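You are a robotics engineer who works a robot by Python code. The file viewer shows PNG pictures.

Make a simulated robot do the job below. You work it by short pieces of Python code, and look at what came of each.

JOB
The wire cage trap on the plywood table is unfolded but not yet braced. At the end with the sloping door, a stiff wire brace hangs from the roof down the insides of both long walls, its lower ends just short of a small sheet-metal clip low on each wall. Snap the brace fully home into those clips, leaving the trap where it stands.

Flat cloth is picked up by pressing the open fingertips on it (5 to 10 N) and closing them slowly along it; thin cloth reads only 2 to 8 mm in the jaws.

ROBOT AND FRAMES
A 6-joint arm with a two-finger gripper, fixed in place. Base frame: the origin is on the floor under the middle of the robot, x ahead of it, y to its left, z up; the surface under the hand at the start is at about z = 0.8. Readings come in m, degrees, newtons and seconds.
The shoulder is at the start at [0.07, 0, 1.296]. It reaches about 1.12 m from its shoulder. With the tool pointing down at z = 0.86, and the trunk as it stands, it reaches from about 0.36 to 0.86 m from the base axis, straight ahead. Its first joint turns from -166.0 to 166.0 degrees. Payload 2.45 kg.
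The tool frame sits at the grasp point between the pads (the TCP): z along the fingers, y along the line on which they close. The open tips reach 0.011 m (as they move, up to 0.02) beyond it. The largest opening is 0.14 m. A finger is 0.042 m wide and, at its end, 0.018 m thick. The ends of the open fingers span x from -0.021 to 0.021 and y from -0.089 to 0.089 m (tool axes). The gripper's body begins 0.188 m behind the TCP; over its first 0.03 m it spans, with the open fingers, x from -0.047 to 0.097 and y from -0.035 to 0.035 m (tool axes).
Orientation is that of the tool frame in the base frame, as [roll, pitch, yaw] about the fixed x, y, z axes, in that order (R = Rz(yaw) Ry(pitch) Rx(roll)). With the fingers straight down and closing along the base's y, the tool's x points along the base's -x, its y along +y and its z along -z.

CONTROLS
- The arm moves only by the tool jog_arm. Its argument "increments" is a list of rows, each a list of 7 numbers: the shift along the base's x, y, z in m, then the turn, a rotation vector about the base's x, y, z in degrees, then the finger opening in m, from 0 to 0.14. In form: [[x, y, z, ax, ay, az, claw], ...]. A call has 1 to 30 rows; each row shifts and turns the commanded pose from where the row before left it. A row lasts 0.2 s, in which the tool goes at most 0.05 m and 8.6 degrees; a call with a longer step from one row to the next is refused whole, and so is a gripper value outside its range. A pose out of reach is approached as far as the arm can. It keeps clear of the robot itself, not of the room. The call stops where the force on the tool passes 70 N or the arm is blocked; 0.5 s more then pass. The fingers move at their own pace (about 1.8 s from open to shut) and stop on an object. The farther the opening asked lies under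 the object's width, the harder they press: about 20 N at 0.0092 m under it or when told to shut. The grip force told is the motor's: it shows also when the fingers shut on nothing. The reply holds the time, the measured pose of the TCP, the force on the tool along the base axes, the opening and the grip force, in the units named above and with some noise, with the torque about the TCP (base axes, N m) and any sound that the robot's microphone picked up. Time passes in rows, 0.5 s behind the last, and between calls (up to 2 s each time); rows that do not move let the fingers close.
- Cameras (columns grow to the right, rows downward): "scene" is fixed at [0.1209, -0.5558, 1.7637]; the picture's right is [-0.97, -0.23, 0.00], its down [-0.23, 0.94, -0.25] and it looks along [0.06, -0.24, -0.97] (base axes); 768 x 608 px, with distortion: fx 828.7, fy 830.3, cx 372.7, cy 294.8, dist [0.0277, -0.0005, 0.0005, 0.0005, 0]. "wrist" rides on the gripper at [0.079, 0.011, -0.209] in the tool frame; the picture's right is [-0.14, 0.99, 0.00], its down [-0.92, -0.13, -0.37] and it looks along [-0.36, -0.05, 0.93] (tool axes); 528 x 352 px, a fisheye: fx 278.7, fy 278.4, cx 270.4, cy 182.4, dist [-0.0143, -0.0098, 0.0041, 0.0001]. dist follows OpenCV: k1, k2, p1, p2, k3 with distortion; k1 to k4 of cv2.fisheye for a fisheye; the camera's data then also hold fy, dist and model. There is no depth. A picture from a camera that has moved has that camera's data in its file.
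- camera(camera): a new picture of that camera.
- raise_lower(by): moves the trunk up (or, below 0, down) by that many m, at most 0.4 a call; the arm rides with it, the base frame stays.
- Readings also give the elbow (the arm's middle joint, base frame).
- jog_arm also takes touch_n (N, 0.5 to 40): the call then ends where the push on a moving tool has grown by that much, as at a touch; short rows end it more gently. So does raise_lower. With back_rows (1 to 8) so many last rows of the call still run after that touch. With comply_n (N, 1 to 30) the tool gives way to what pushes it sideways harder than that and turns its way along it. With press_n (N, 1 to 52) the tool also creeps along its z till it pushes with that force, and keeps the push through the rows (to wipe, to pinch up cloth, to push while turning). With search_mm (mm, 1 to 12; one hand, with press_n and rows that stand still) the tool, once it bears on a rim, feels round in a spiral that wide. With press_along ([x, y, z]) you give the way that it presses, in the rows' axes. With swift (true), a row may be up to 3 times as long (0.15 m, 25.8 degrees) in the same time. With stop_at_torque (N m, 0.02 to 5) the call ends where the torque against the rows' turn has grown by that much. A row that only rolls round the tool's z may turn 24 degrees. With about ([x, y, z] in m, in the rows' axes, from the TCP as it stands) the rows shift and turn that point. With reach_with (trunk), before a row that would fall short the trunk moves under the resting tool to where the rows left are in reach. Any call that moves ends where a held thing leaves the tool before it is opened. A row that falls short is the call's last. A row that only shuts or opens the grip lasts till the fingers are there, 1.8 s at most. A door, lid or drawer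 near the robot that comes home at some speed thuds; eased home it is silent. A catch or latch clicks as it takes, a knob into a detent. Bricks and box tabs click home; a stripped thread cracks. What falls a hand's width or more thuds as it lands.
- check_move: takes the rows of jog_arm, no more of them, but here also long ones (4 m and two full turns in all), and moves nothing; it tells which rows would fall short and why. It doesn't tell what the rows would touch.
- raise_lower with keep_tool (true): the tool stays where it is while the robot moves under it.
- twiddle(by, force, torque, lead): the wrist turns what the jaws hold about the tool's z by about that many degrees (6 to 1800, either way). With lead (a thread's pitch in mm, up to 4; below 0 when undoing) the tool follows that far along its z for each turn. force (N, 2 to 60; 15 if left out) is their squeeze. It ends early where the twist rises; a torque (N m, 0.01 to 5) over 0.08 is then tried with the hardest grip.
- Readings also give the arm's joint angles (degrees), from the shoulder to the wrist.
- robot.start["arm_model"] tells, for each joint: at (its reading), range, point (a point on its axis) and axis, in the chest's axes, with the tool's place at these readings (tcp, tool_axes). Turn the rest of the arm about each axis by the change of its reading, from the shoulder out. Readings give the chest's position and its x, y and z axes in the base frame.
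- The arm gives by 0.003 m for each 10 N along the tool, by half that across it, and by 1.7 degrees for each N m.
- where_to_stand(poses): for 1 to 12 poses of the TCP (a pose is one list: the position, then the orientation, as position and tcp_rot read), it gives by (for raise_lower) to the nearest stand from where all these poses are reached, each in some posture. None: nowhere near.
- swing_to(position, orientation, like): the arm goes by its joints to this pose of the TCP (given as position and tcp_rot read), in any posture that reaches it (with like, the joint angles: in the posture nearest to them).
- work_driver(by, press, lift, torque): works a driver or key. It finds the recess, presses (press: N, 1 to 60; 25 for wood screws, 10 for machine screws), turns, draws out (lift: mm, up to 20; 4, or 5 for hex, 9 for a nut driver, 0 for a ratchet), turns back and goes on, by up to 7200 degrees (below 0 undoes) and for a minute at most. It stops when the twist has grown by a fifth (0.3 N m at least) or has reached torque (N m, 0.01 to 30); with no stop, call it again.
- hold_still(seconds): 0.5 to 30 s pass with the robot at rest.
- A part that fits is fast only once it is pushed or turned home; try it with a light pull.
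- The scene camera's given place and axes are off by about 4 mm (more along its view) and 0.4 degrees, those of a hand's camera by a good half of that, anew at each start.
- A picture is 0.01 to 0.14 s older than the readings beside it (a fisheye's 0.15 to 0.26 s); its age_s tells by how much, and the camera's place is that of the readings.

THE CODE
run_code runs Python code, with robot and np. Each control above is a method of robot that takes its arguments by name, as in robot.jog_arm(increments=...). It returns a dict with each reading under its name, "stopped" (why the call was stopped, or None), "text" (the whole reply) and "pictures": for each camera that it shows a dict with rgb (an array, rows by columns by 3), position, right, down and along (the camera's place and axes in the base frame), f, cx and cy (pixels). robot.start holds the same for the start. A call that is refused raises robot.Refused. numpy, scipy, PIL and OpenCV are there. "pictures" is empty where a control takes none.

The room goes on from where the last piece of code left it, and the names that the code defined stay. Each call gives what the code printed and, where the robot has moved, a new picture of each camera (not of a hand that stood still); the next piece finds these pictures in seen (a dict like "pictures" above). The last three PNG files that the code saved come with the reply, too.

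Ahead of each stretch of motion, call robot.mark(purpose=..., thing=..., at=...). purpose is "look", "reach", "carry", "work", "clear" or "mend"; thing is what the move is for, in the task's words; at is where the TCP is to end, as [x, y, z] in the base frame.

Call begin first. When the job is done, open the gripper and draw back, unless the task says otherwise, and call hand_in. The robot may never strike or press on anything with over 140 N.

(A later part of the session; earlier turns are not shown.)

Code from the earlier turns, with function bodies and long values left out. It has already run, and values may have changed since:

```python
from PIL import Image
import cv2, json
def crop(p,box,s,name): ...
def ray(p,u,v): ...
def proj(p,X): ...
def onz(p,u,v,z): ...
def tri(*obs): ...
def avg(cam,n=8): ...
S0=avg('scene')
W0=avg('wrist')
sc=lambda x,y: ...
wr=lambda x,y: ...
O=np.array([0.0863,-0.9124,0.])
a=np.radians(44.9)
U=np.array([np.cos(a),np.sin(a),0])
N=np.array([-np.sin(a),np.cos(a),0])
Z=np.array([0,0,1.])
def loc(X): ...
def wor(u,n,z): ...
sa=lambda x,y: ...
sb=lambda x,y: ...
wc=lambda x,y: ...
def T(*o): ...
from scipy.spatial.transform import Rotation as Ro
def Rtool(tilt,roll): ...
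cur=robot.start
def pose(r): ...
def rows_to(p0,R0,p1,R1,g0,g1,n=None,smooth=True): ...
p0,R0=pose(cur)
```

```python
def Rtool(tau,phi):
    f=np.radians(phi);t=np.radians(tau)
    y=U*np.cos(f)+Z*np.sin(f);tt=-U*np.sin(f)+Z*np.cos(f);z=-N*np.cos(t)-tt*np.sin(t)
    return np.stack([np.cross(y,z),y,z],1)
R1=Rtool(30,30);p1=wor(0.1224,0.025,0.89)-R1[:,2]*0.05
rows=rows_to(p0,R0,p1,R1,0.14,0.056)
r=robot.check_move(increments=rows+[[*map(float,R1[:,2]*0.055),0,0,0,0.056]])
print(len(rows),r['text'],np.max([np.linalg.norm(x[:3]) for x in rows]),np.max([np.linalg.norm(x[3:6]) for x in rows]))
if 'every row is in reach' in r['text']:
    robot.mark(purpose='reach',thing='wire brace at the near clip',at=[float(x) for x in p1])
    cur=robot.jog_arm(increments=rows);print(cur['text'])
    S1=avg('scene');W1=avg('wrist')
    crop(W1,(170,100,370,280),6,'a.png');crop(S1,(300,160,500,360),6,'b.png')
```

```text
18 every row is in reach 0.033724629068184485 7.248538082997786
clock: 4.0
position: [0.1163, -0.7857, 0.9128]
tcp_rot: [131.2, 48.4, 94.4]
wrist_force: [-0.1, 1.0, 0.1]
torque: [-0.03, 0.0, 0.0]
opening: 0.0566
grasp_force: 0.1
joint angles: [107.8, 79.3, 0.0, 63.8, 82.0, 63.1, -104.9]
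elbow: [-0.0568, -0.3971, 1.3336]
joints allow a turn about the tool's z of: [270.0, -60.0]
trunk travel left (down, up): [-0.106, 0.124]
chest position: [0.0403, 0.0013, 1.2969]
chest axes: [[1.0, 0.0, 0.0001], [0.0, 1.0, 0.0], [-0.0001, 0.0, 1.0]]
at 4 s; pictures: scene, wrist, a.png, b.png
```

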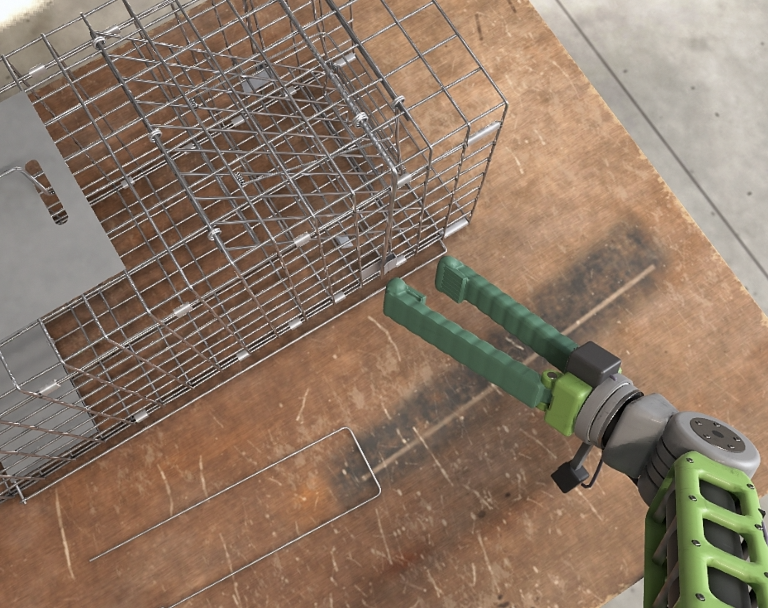

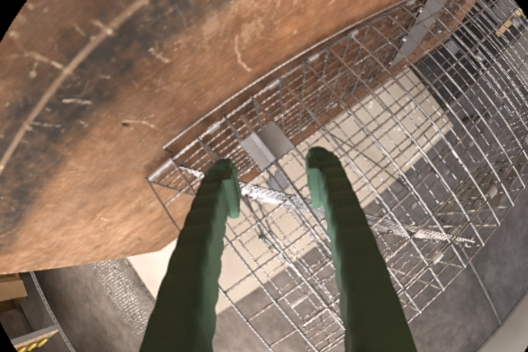

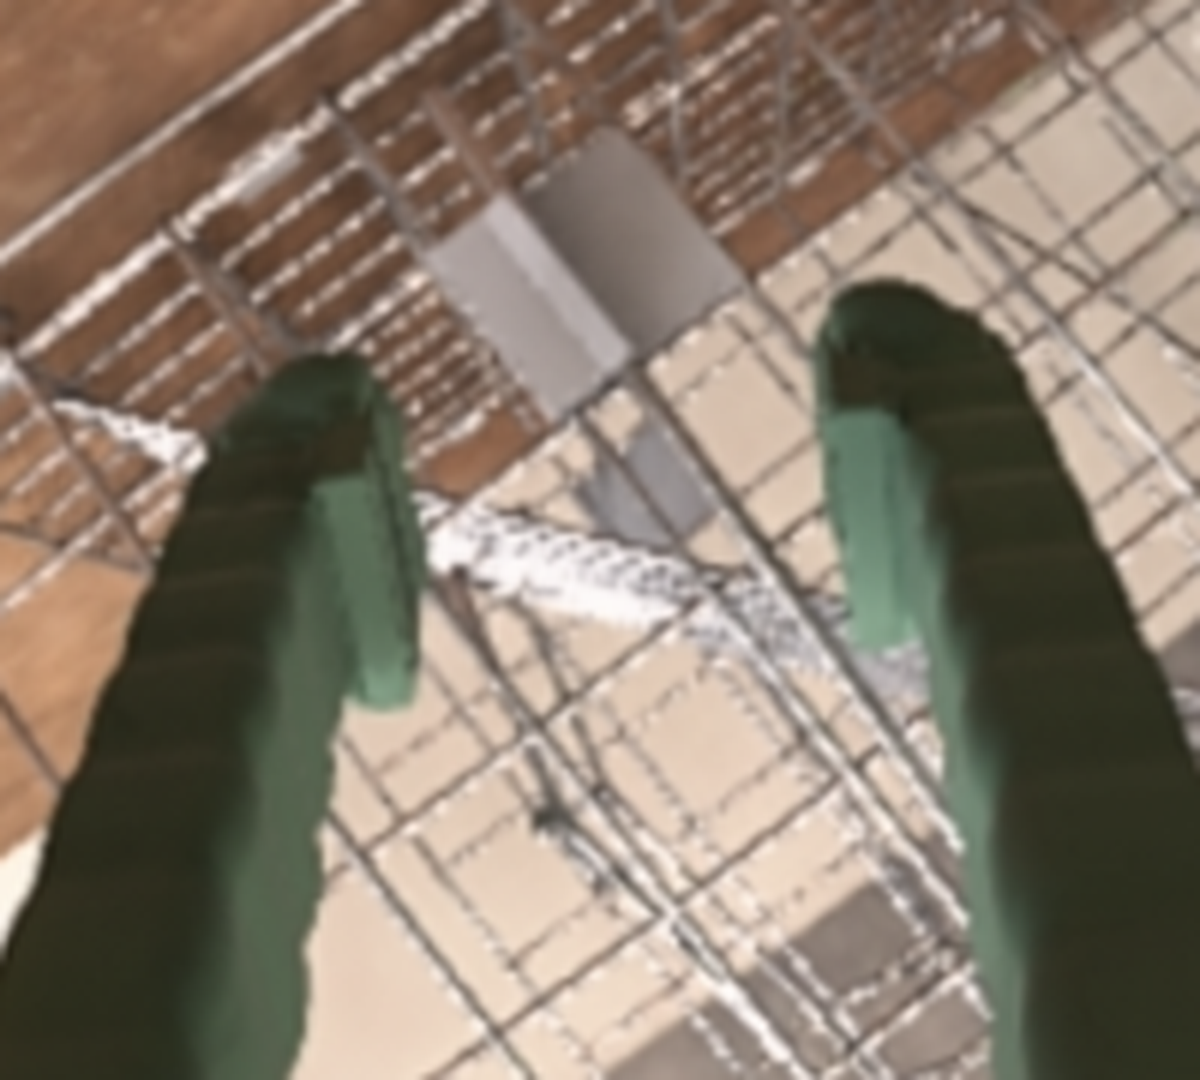

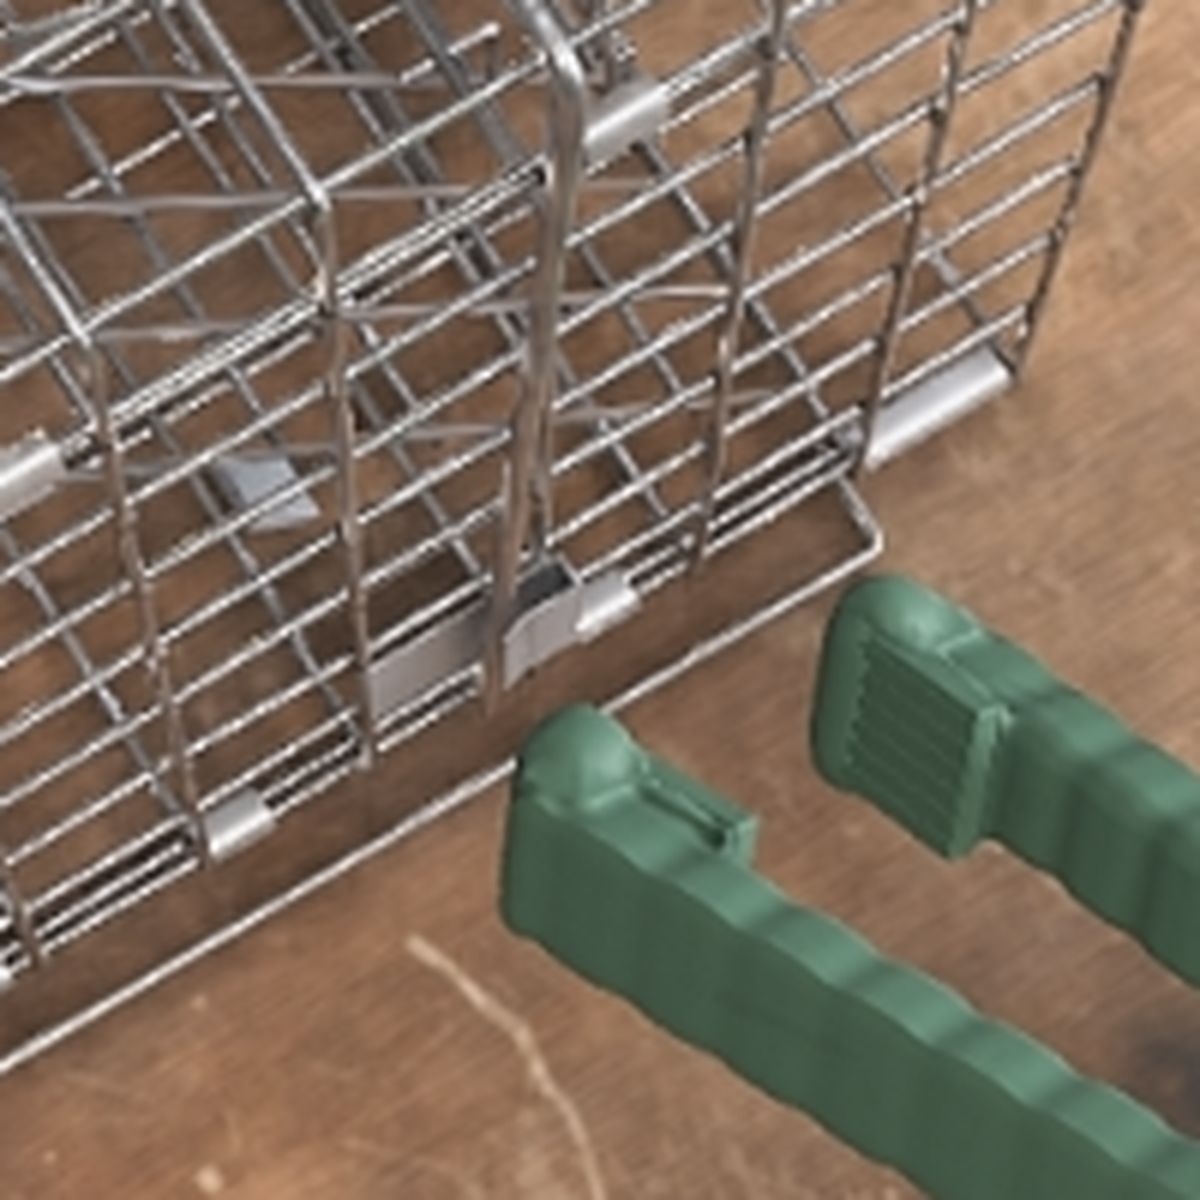

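```python
w1=lambda x,y:(W1,170+(x+.5)/6-.5,100+(y+.5)/6-.5)
s1=lambda x,y:(S1,300+(x+.5)/6-.5,160+(y+.5)/6-.5)
for nm,s_,w0_,w1_ in [('outer top back',sa(612,780),wc(410,565),w1(552,425)),('outer bottom back',sa(605,850),wc(525,480),w1(425,255)),('outer bottom mouth',sa(515,915),wc(597,535),w1(503,193)),('outer top mouth',sa(513,848),wc(480,612),w1(634,358)),('plate top',sa(335,897),wc(580,725),w1(748,280)),('plate bot',sa(338,962),wc(680,648),w1(610,120)),('leg end',sa(492,948),wc(655,515),w1(425,92)),('sleeve',sa(650,805),wc(555,420),w1(262,168))]:
    print(nm,T(s_,w0_,w1_),T(s_,w1_),T(w0_,w1_))
pc,Rc=pose(cur);print(loc(pc))
def tool(X): return (Rc.T@(np.array(X)-pc)).round(4)
def ony(o,y):
    a,d=ray(*o);a=Rc.T@(a-pc);d=Rc.T@d;return (a+d*(y-a[1])/d[1]).round(4)
for q in [(865,640),(985,712),(955,855),(835,780),(815,750),(835,600),(860,580)]: print(q,ony(s1(*q),-0.028))
X,e=tri(s1(985,712),w1(412,700));print(tool(X),e)
X,e=tri(s1(955,855),w1(365,478));print(tool(X),e)
def overlay(p,box,s,name,polys):
    im=Image.fromarray(p['rgb']).crop(box);im=np.array(im.resize((int(im.width*s),int(im.height*s)),Image.LANCZOS))
    for P,c in polys:
        q=(proj(p,P)-np.array(box[:2])+.5)*s-.5
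        cv2.polylines(im,[q.round().astype(np.int32)],False,c,1,cv2.LINE_AA)
    Image.fromarray(im).save(name)
def padpolys(pc,Rc,g,zt=0.018):
    return [([pc+Rc@np.array([x,sg*g/2,z]) for x,z in [(-.021,-.02),(-.021,0),(.021,0),(-.021,0),(-.021,zt),(.021,zt),(.021,-.02)]],(255,255,0)) for sg in (-1,1)]
overlay(S1,(370,240,480,330),11,'a.png',padpolys(pc,Rc,0.0566))
overlay(W1,(190,130,360,240),8,'b.png',padpolys(pc,Rc,0.0566))
crop(S1,(370,245,410,285),28,'c.png')
```

```text
outer top back (array([0.1137, 0.0143, 0.8873]), [0.0019, 0.0026, 0.0042]) (array([0.1129, 0.0138, 0.8885]), [0.0029, 0.0029]) (array([0.1128, 0.0148, 0.8876]), [0.0034, 0.0034])
outer bottom back (array([0.1133, 0.0142, 0.8489]), [0.0021, 0.0032, 0.0036]) (array([0.1128, 0.0129, 0.8503]), [0.0024, 0.0024]) (array([0.1128, 0.0172, 0.8505]), [0.0031, 0.0031])
outer bottom mouth (array([0.1304, 0.015 , 0.8487]), [0.0008, 0.0032, 0.0033]) (array([0.1295, 0.0144, 0.8503]), [0.0018, 0.0018]) (array([0.1303, 0.0164, 0.8495]), [0.0032, 0.0032])
outer top mouth (array([0.1307, 0.0156, 0.887 ]), [0.0017, 0.0022, 0.0033]) (array([0.1302, 0.0149, 0.8881]), [0.0023, 0.0023]) (array([0.1299, 0.0166, 0.8875]), [0.0026, 0.0026])
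plate top (array([0.1558, 0.0085, 0.8862]), [0.0012, 0.0028, 0.0034]) (array([0.155 , 0.0079, 0.8876]), [0.0021, 0.0021]) (array([0.1552, 0.0097, 0.8867]), [0.003, 0.003])
plate bot (array([0.1549, 0.0066, 0.8471]), [0.0012, 0.0019, 0.003]) (array([0.1542, 0.0064, 0.848 ]), [0.002, 0.002]) (array([0.1544, 0.0061, 0.8469]), [0.0025, 0.0025])
leg end (array([0.1313, 0.0103, 0.823 ]), [0.0013, 0.0017, 0.0029]) (array([0.1305, 0.0107, 0.8239]), [0.0021, 0.0021]) (array([0.1305, 0.0089, 0.8222]), [0.0022, 0.0022])
sleeve (array([0.0984, 0.0026, 0.8113]), [0.001, 0.003, 0.0028]) (array([0.0978, 0.0018, 0.8127]), [0.0014, 0.0014]) (array([0.0987, 0.0053, 0.813 ]), [0.0027, 0.0027])
[0.1107 0.0686 0.9128]
(865, 640) [-0.0164 -0.028   0.0068]
(985, 712) [-0.0174 -0.028  -0.0225]
(955, 855) [ 0.0135 -0.028  -0.0222]
(835, 780) [ 0.0146 -0.028   0.0078]
(815, 750) [ 0.0113 -0.028   0.0136]
(835, 600) [-0.0203 -0.028   0.0152]
(860, 580) [-0.0271 -0.028   0.0104]
[-0.0171 -0.029  -0.0222] [0.0005, 0.0005]
[ 0.0136 -0.0291 -0.022 ] [0.0006, 0.0006]
at 4 s; pictures: a.png, b.png, c.png
```

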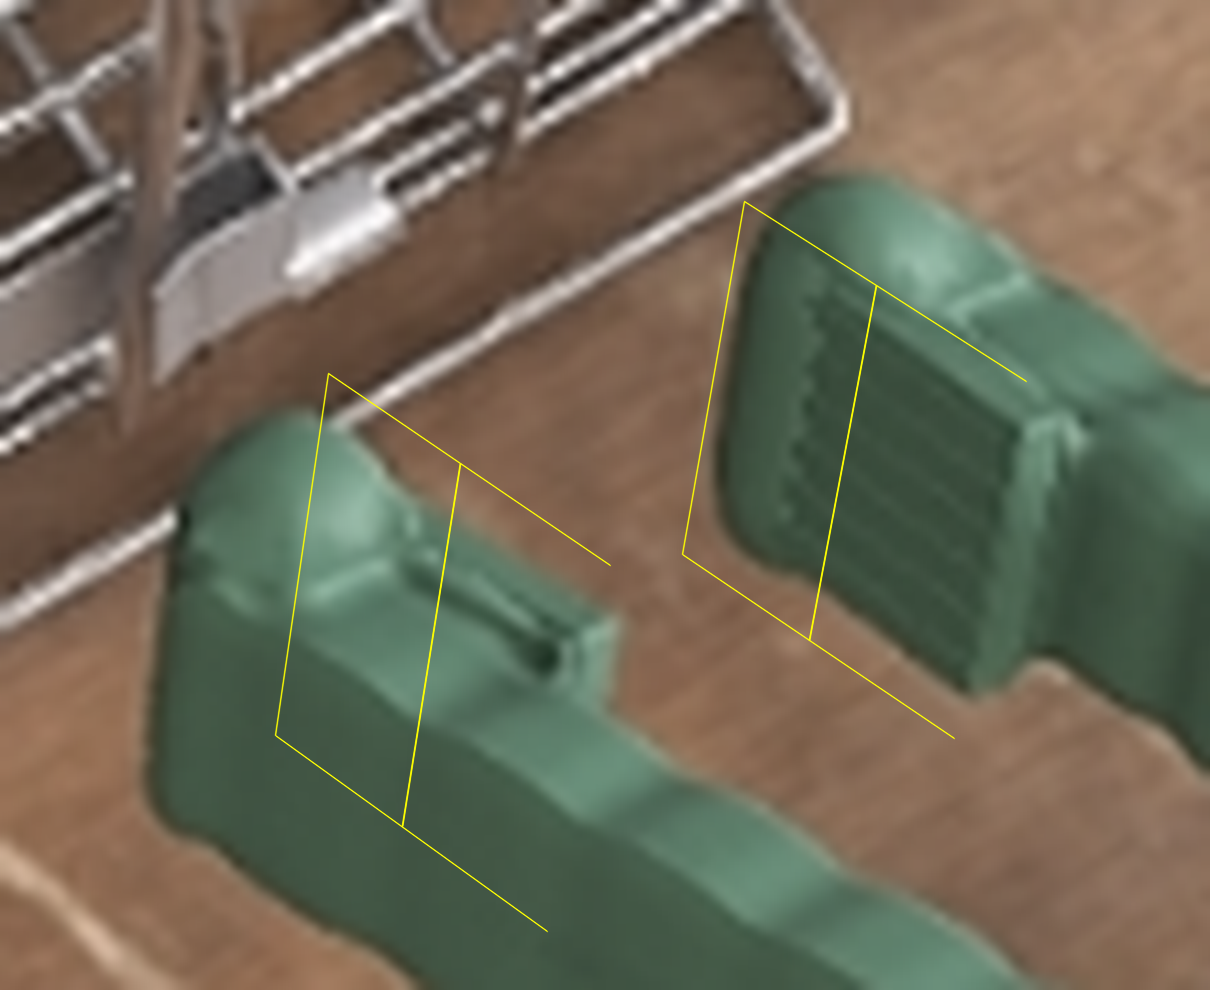

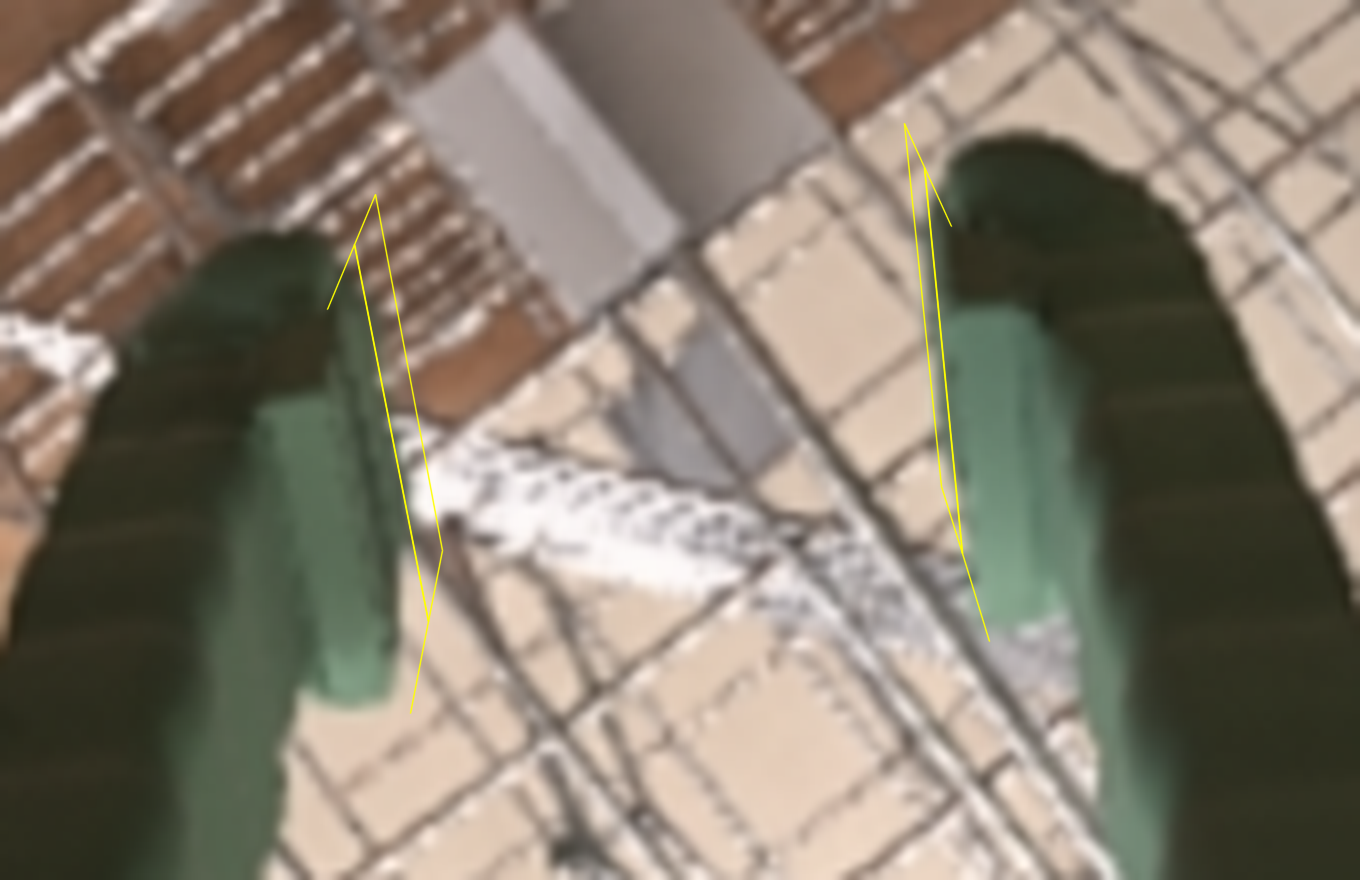

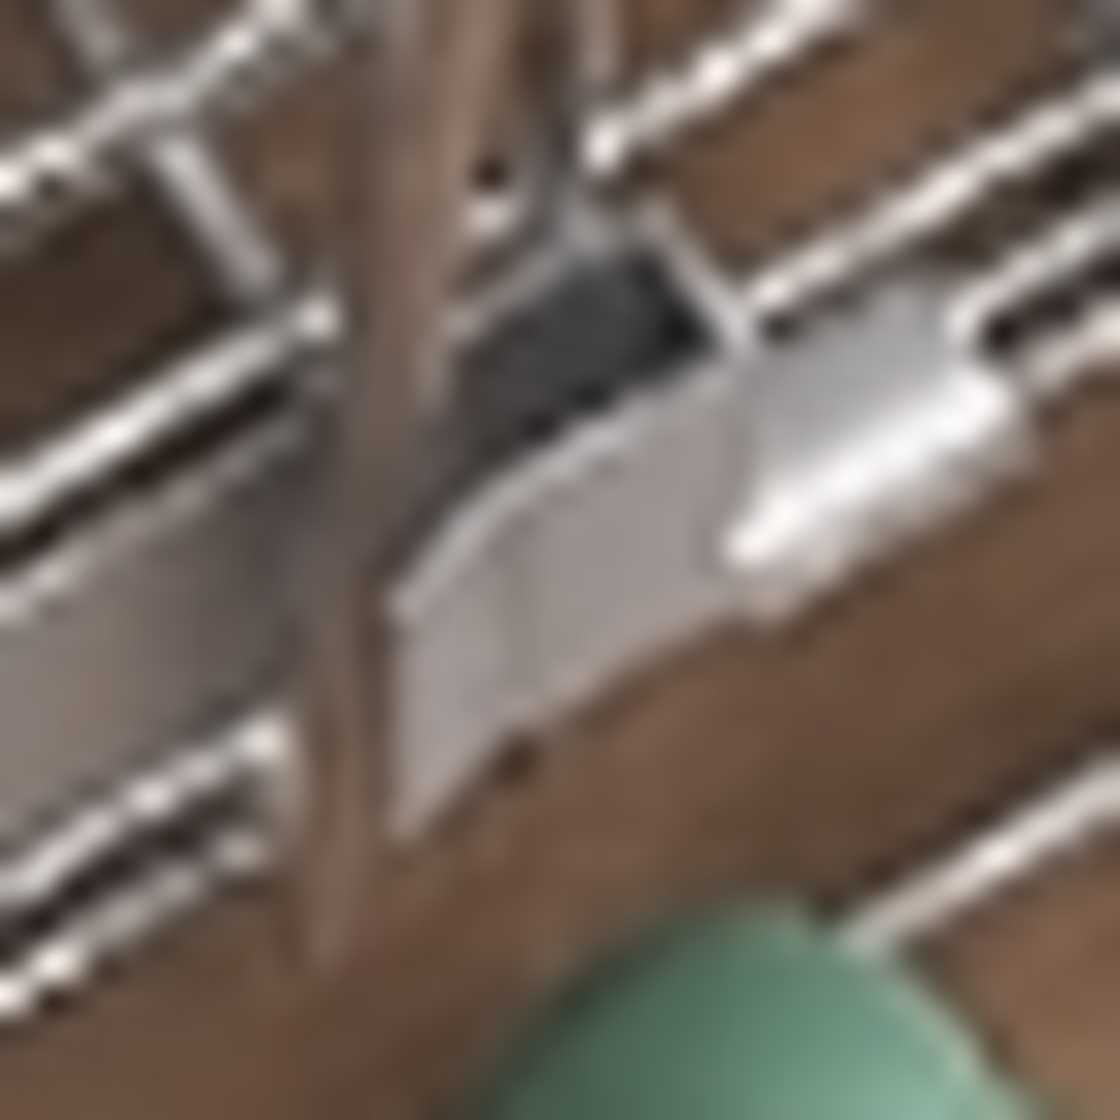

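```python
def onn(o,n):
    a,d=ray(*o);return loc(a+d*(n-(a-O)@N)/(d@N))
for nm,o,n in [('top back',w1(552,425),.014),('bot back',w1(425,255),.014),('bot mouth',w1(503,193),.015),('top mouth',w1(634,358),.015),('leg end',w1(425,92),.01),('leg up',w1(760,560),.01),('vwire',w1(680,545),.004),('cross',w1(712,592),.003),('plate top',w1(748,280),.006)]:
    print(nm,onn(o,n))
c1=lambda x,y:(S1,370+(x+.5)/28-.5,245+(y+.5)/28-.5)
for nm,o in [('back outer',c1(748,345)),('back inner',c1(650,205)),('mouth',c1(400,610)),('waist',c1(495,495)),('plate',c1(10,610)),('plate2',c1(500,290)),('hwire',c1(150,410)),('vwire',c1(580,210))]:
    print(nm,loc(onz(*o,0.887)))
R2=Rtool(15,30);p2=wor(0.120,0.024,0.897)
print(robot.check_move(increments=rows_to(pc,Rc,p2,R2,0.056,0.05,n=6))['text'])
```

```text
top back [0.11   0.014  0.8892]
bot back [0.1104 0.014  0.8512]
bot mouth [0.1277 0.015  0.8509]
top mouth [0.1279 0.015  0.8886]
leg end [0.1286 0.01   0.8242]
leg up [0.1242 0.01   0.9283]
vwire [0.1153 0.004  0.9175]
cross [0.1148 0.003  0.9272]
plate top [0.1532 0.006  0.8876]
back outer [0.1153 0.0138 0.887 ]
back inner [0.1155 0.0068 0.887 ]
mouth [0.1327 0.0159 0.887 ]
waist [0.127  0.0138 0.887 ]
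plate [0.1458 0.0079 0.887 ]
plate2 [0.1224 0.0067 0.887 ]
hwire [0.1368 0.0038 0.887 ]
vwire [0.118  0.0056 0.887 ]
every row is in reach
at 4 s; pictures: scene, wrist
```

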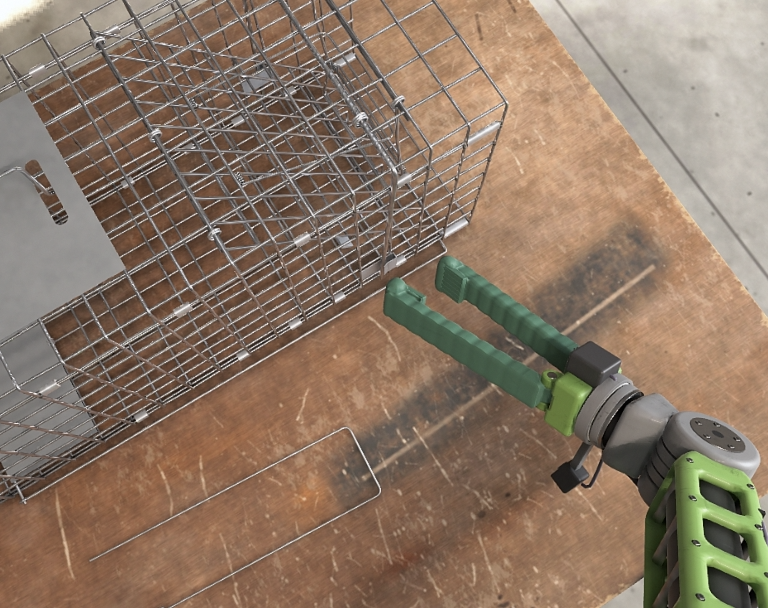

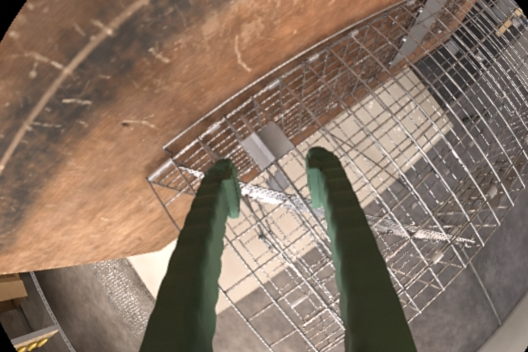

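```python
pm=wor(0.119,0.036,0.898);p2=wor(0.119,0.0225,0.898)
rows=rows_to(p1,R1,pm,R2,0.056,0.05,n=8,smooth=False)+rows_to(pm,R2,p2,R2,0.05,0.05,n=8,smooth=False)
robot.mark(purpose='reach',thing='wire brace at the near clip',at=[float(x) for x in p2])
cur=robot.jog_arm(increments=rows,touch_n=2.5);print(cur['text'])
def rep(r):
    p,R=pose(r);F=np.array(r['wrist_force']);M=np.array(r['torque'])
    print('loc',loc(p),'F',np.round([F@U,F@N,F[2]],1),'M',np.round([M@U,M@N,M[2]],2),'g',r['opening'],r['grasp_force'],r['stopped'])
rep(cur)
def look():
    S=avg('scene');W=avg('wrist')
    crop(W,(190,100,350,240),8,'a.png');crop(S,(345,225,445,315),12,'b.png');return S,W
S2,W2=look()
```

```text
clock: 7.3
position: [0.1493, -0.8059, 0.8977]
tcp_rot: [114.4, 57.0, 73.3]
wrist_force: [0.8, 0.6, 0.0]
torque: [-0.01, 0.01, 0.0]
opening: 0.0504
grasp_force: 0.0
joint angles: [105.2, 85.9, 0.0, 65.1, 103.3, 67.9, -120.5]
elbow: [-0.0383, -0.4022, 1.2858]
joints allow a turn about the tool's z of: [290.0, -50.0]
trunk travel left (down, up): [-0.106, 0.124]
chest position: [0.0404, 0.0013, 1.2969]
chest axes: [[1.0, 0.0, 0.0], [0.0, 1.0, 0.0], [0.0, 0.0, 1.0]]
stopped in row 14: the force on the tool changed by as much as was asked; the commanded pose now lies on the row's line, as far along as the tool got
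loc [0.1198 0.031  0.8977] F [ 1.  -0.1  0. ] M [-0.    0.01  0.  ] g 0.0504 0.0 stopped in row 14: the force on the tool changed by as much as was asked; the commanded pose now lies on the row's line, as far along as the tool got
at 7 s; pictures: scene, wrist, a.png, b.png
```

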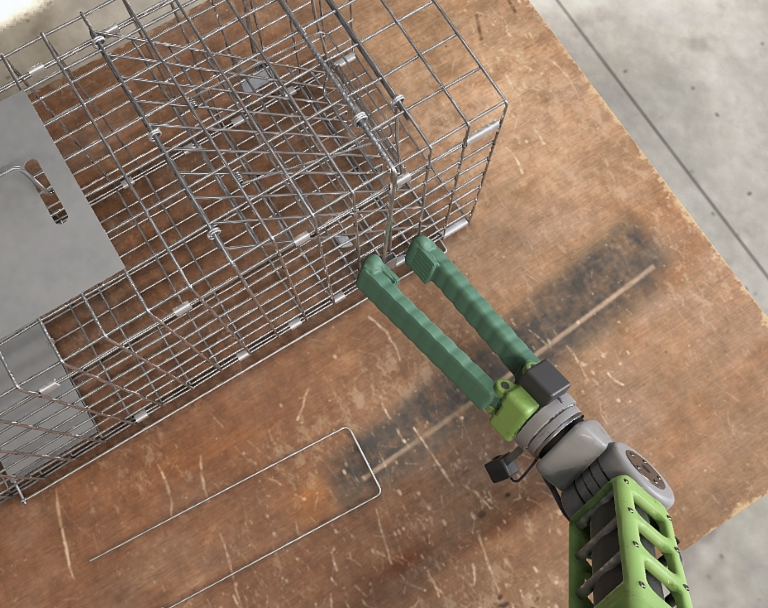

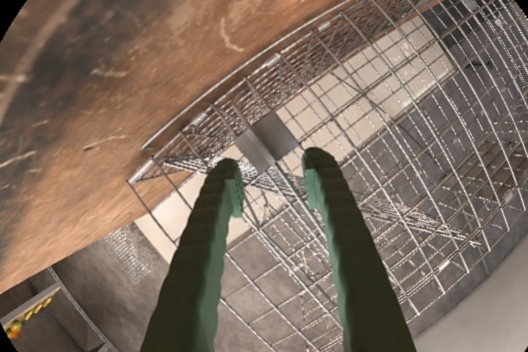

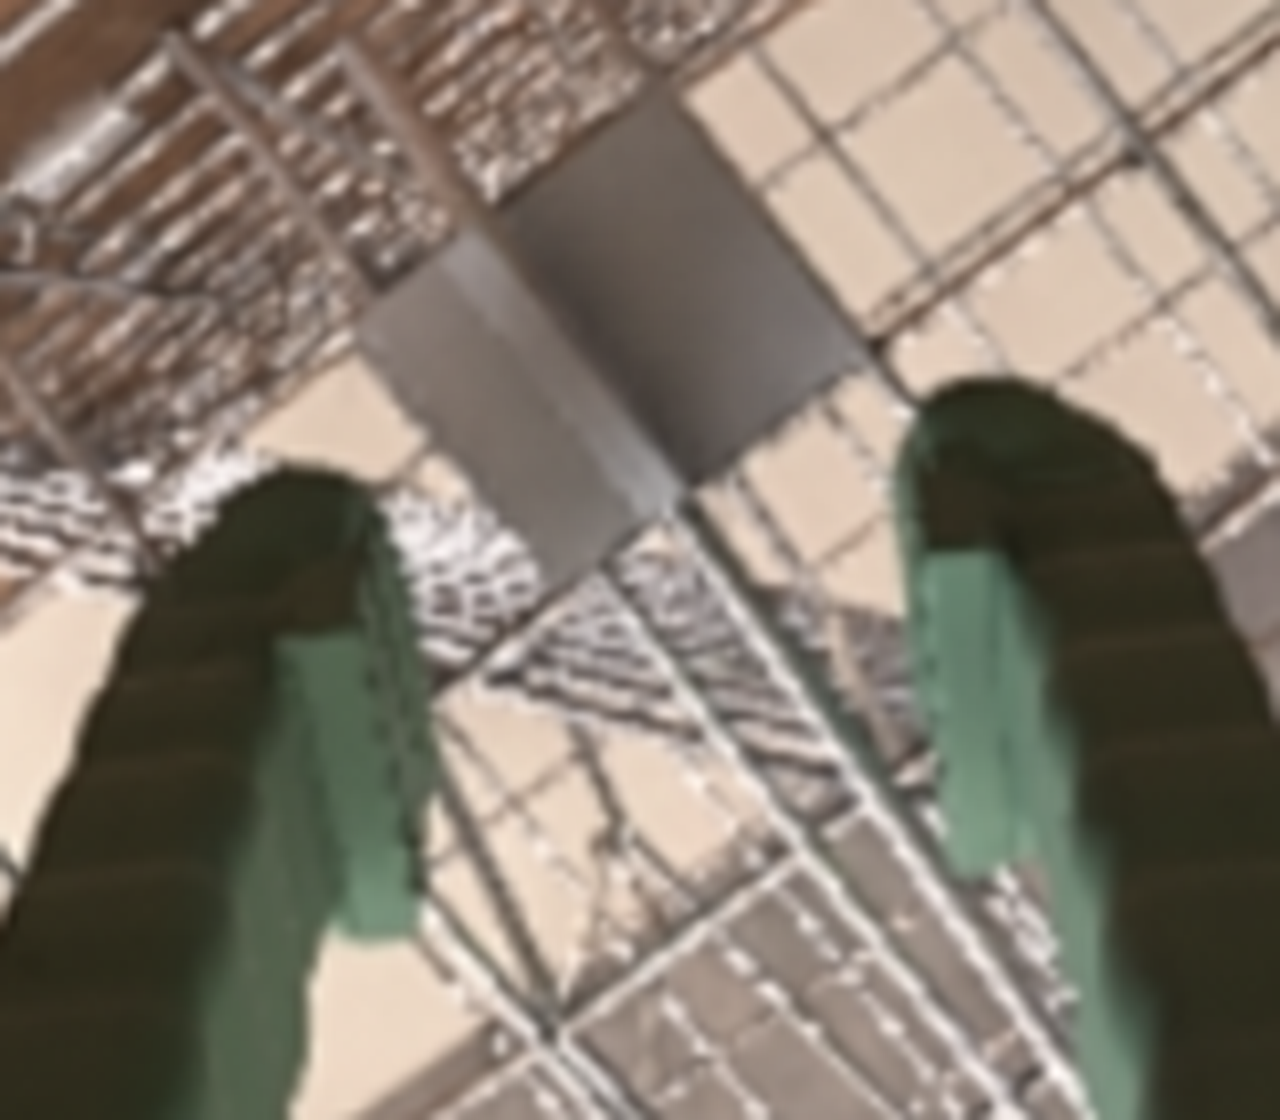

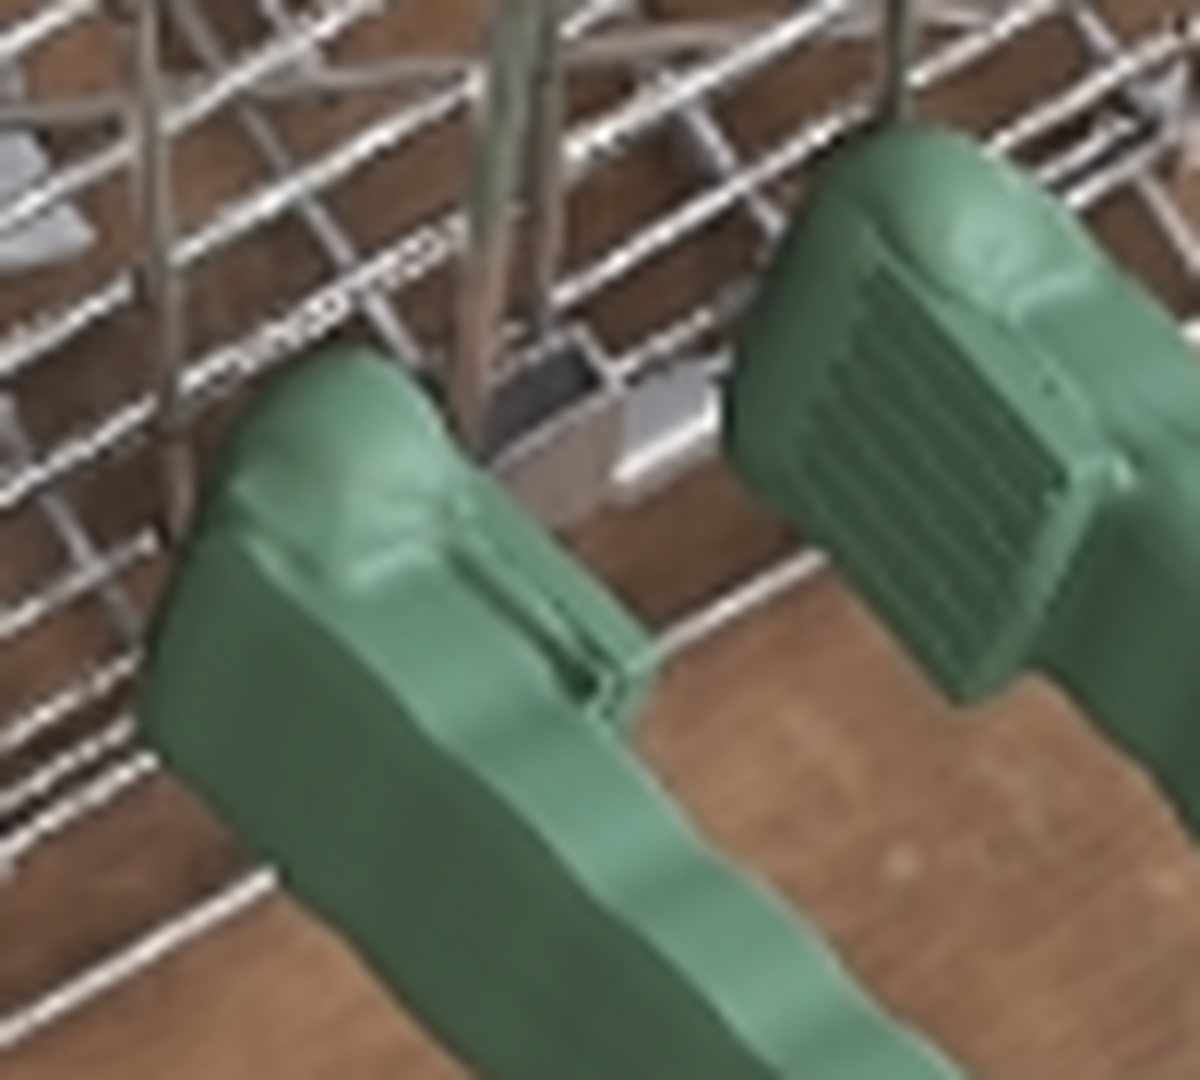

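```python
def shift(A,B,x,y,h=12):
    a=cv2.cvtColor(A['rgb'],cv2.COLOR_RGB2LAB)[...,0].astype(np.float32);b=cv2.cvtColor(B['rgb'],cv2.COLOR_RGB2LAB)[...,0].astype(np.float32)
    k=8;m=10
    t=cv2.resize(a[y-h:y+h,x-h:x+h],None,fx=k,fy=k,interpolation=cv2.INTER_CUBIC);s=cv2.resize(b[y-h-m:y+h+m,x-h-m:x+h+m],None,fx=k,fy=k,interpolation=cv2.INTER_CUBIC)
    r=cv2.matchTemplate(s,t,cv2.TM_CCOEFF_NORMED);_,v,_,l=cv2.minMaxLoc(r);return l[0]/k-m,l[1]/k-m,round(v,2)
feats=[('roof corner',507,102,1.11),('ring',361,118,1.11),('door ring',215,233,1.11),('slot',58,215,1.11),('bot sleeve0',456,228,.805),('bot sleeve2',339,297,.805),('bot sleeve5',140,415,.805),('far sleeve',345,60,.805),('table',470,302,.8)]
def moved(A,B):
    for nm,x,y,z in feats:
        dx,dy,v=shift(A,B,x,y);print(nm,dx,dy,v,((loc(onz(A,x+dx,y+dy,z))-loc(onz(A,x,y,z)))*1000).round(1))
moved(S1,S2)
pc,Rc=pose(cur)
w2=lambda x,y:(W2,190+(x+.5)/8-.5,100+(y+.5)/8-.5)
s2=lambda x,y:(S2,345+(x+.5)/12-.5,225+(y+.5)/12-.5)
for nm,o,n in [('top back',w2(556,598),.013),('bot back',w2(355,325),.013),('bot mouth',w2(470,232),.014),('top mouth',w2(686,492),.014),('leg end',w2(340,42),.009),('leg up',w2(875,795),.009),('cross',w2(812,852),.003),('cross2',w2(548,1030),.003),('plate top',w2(872,355),.006)]:
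    print(nm,onn(o,n))
print(loc(onz(*s2(618,382),.887)),T(s2(618,382),w2(556,598)))
for q in [(885,262),(1070,470),(962,705),(785,505),(725,420),(860,135)]: print(q,ony(s2(*q),-0.025))
overlay(S2,(345,225,445,315),12,'a.png',padpolys(pc,Rc,0.0504,0.02))
```

```text
roof corner -0.375 -0.625 0.91 [ 0.  -0.6  0. ]
ring -0.375 -0.5 0.87 [ 0.  -0.6  0. ]
door ring -0.25 -0.5 0.86 [ 0.  -0.5  0. ]
slot -0.125 -0.25 0.92 [ 0.  -0.2  0. ]
bot sleeve0 -0.125 0.0 0.97 [ 0.1 -0.1  0. ]
bot sleeve2 -0.125 0.0 0.97 [ 0.1 -0.1  0. ]
bot sleeve5 -0.125 0.0 0.98 [ 0.1 -0.1  0. ]
far sleeve -0.25 -0.375 0.9 [ 0.  -0.6  0. ]
table -10.0 9.875 0.64 [16.8  4.   0. ]
top back [0.1129 0.013  0.8902]
bot back [0.1135 0.013  0.8535]
bot mouth [0.1296 0.014  0.8533]
top mouth [0.131  0.014  0.8896]
leg end [0.1308 0.009  0.8266]
leg up [0.1273 0.009  0.929 ]
cross [0.1173 0.003  0.9311]
cross2 [0.0802 0.003  0.9298]
plate top [0.1562 0.006  0.89  ]
[0.1152 0.0132 0.887 ] (array([0.1144, 0.0141, 0.89  ]), [0.0014, 0.0014])
(885, 262) [-0.0179 -0.025   0.0076]
(1070, 470) [-0.0164 -0.025  -0.0194]
(962, 705) [ 0.0147 -0.025  -0.0197]
(785, 505) [ 0.0136 -0.025   0.0068]
(725, 420) [ 0.0116 -0.025   0.0167]
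(860, 135) [-0.0268 -0.025   0.0156]
at 7 s; pictures: a.png
```

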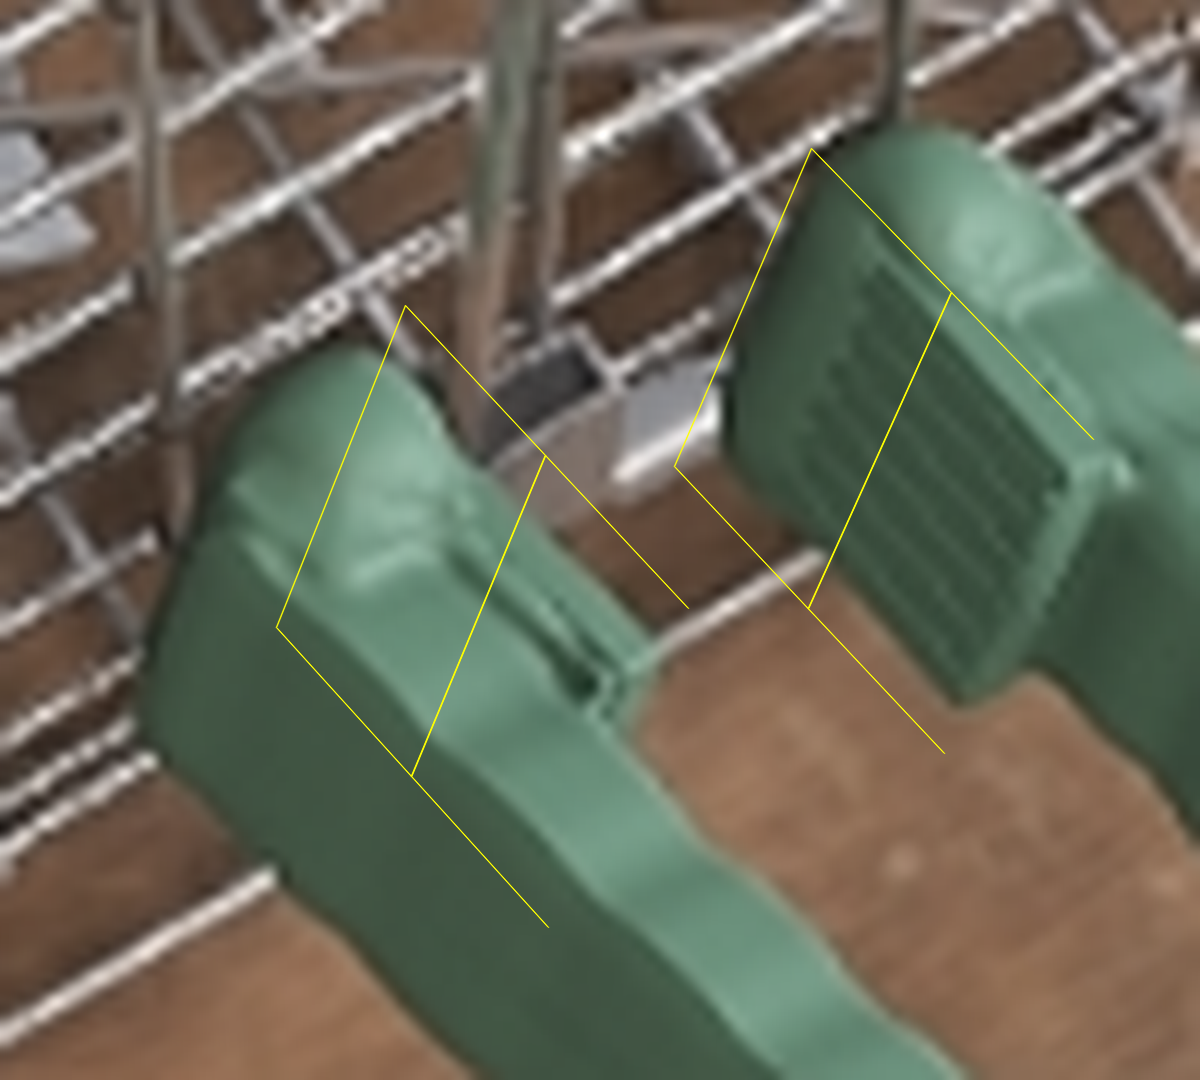

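```python
print('table',T((S1,371,317),(W1,240,37)),T((S1,398,361),(W1,248,70)),T((S0,481,302),(W1,127,123)))
R3=Rtool(5,30);pa=wor(0.119,0.0305,0.898);pb=wor(0.1205,0.030,0.902);p3=wor(0.1205,0.025,0.902)
rows=rows_to(pa,R2,pb,R3,0.05,0.05,n=6)+rows_to(pb,R3,p3,R3,0.05,0.05,n=6,smooth=False)
r=robot.check_move(increments=rows);print(r['text'])
if 'every row is in reach' in r['text']:
    robot.mark(purpose='reach',thing='wire brace at the near clip',at=[float(x) for x in p3])
    cur=robot.jog_arm(increments=rows,touch_n=2.5);print(cur['text']);rep(cur)
    S3,W3=look();moved(S1,S3)
```

```text
table (array([0.1699, 0.0378, 0.7604]), [0.0112, 0.0112]) (array([0.1576, 0.1026, 0.8332]), [0.0114, 0.0114]) (array([0.0404, 0.0931, 0.7987]), [0.0015, 0.0015])
every row is in reach
clock: 10.0
position: [0.1529, -0.8065, 0.9008]
tcp_rot: [97.9, 59.7, 54.5]
wrist_force: [-0.4, 0.1, 0.7]
torque: [0.02, -0.02, 0.0]
opening: 0.0504
grasp_force: 0.2
joint angles: [104.6, 89.7, 0.0, 66.0, 114.2, 75.2, -128.0]
elbow: [-0.0355, -0.4043, 1.257]
joints allow a turn about the tool's z of: [300.0, -40.0]
trunk travel left (down, up): [-0.106, 0.124]
chest position: [0.0404, 0.0013, 1.2969]
chest axes: [[1.0, 0.0, 0.0], [0.0, 1.0, 0.0], [0.0, 0.0, 1.0]]
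stopped in row 11: the force on the tool changed by as much as was asked; the commanded pose now lies on the row's line, as far along as the tool got
loc [0.1219 0.028  0.9008] F [-0.2  0.4  0.7] M [ 0.   -0.03  0.  ] g 0.0504 0.2 stopped in row 11: the force on the tool changed by as much as was asked; the commanded pose now lies on the row's line, as far along as the tool got
roof corner -0.375 -0.625 0.9 [ 0.  -0.6  0. ]
ring -0.375 -0.5 0.87 [ 0.  -0.6  0. ]
door ring -0.25 -0.5 0.86 [ 0.  -0.5  0. ]
slot -0.125 -0.25 0.92 [ 0.  -0.2  0. ]
bot sleeve0 -0.125 0.0 0.97 [ 0.1 -0.1  0. ]
bot sleeve2 -0.125 0.0 0.96 [ 0.1 -0.1  0. ]
bot sleeve5 -0.125 0.0 0.98 [ 0.1 -0.1  0. ]
far sleeve -0.25 -0.375 0.9 [ 0.  -0.6  0. ]
table 5.75 -2.5 0.29 [-7.5  1.   0. ]
at 10 s; pictures: scene, wrist, a.png, b.png
```

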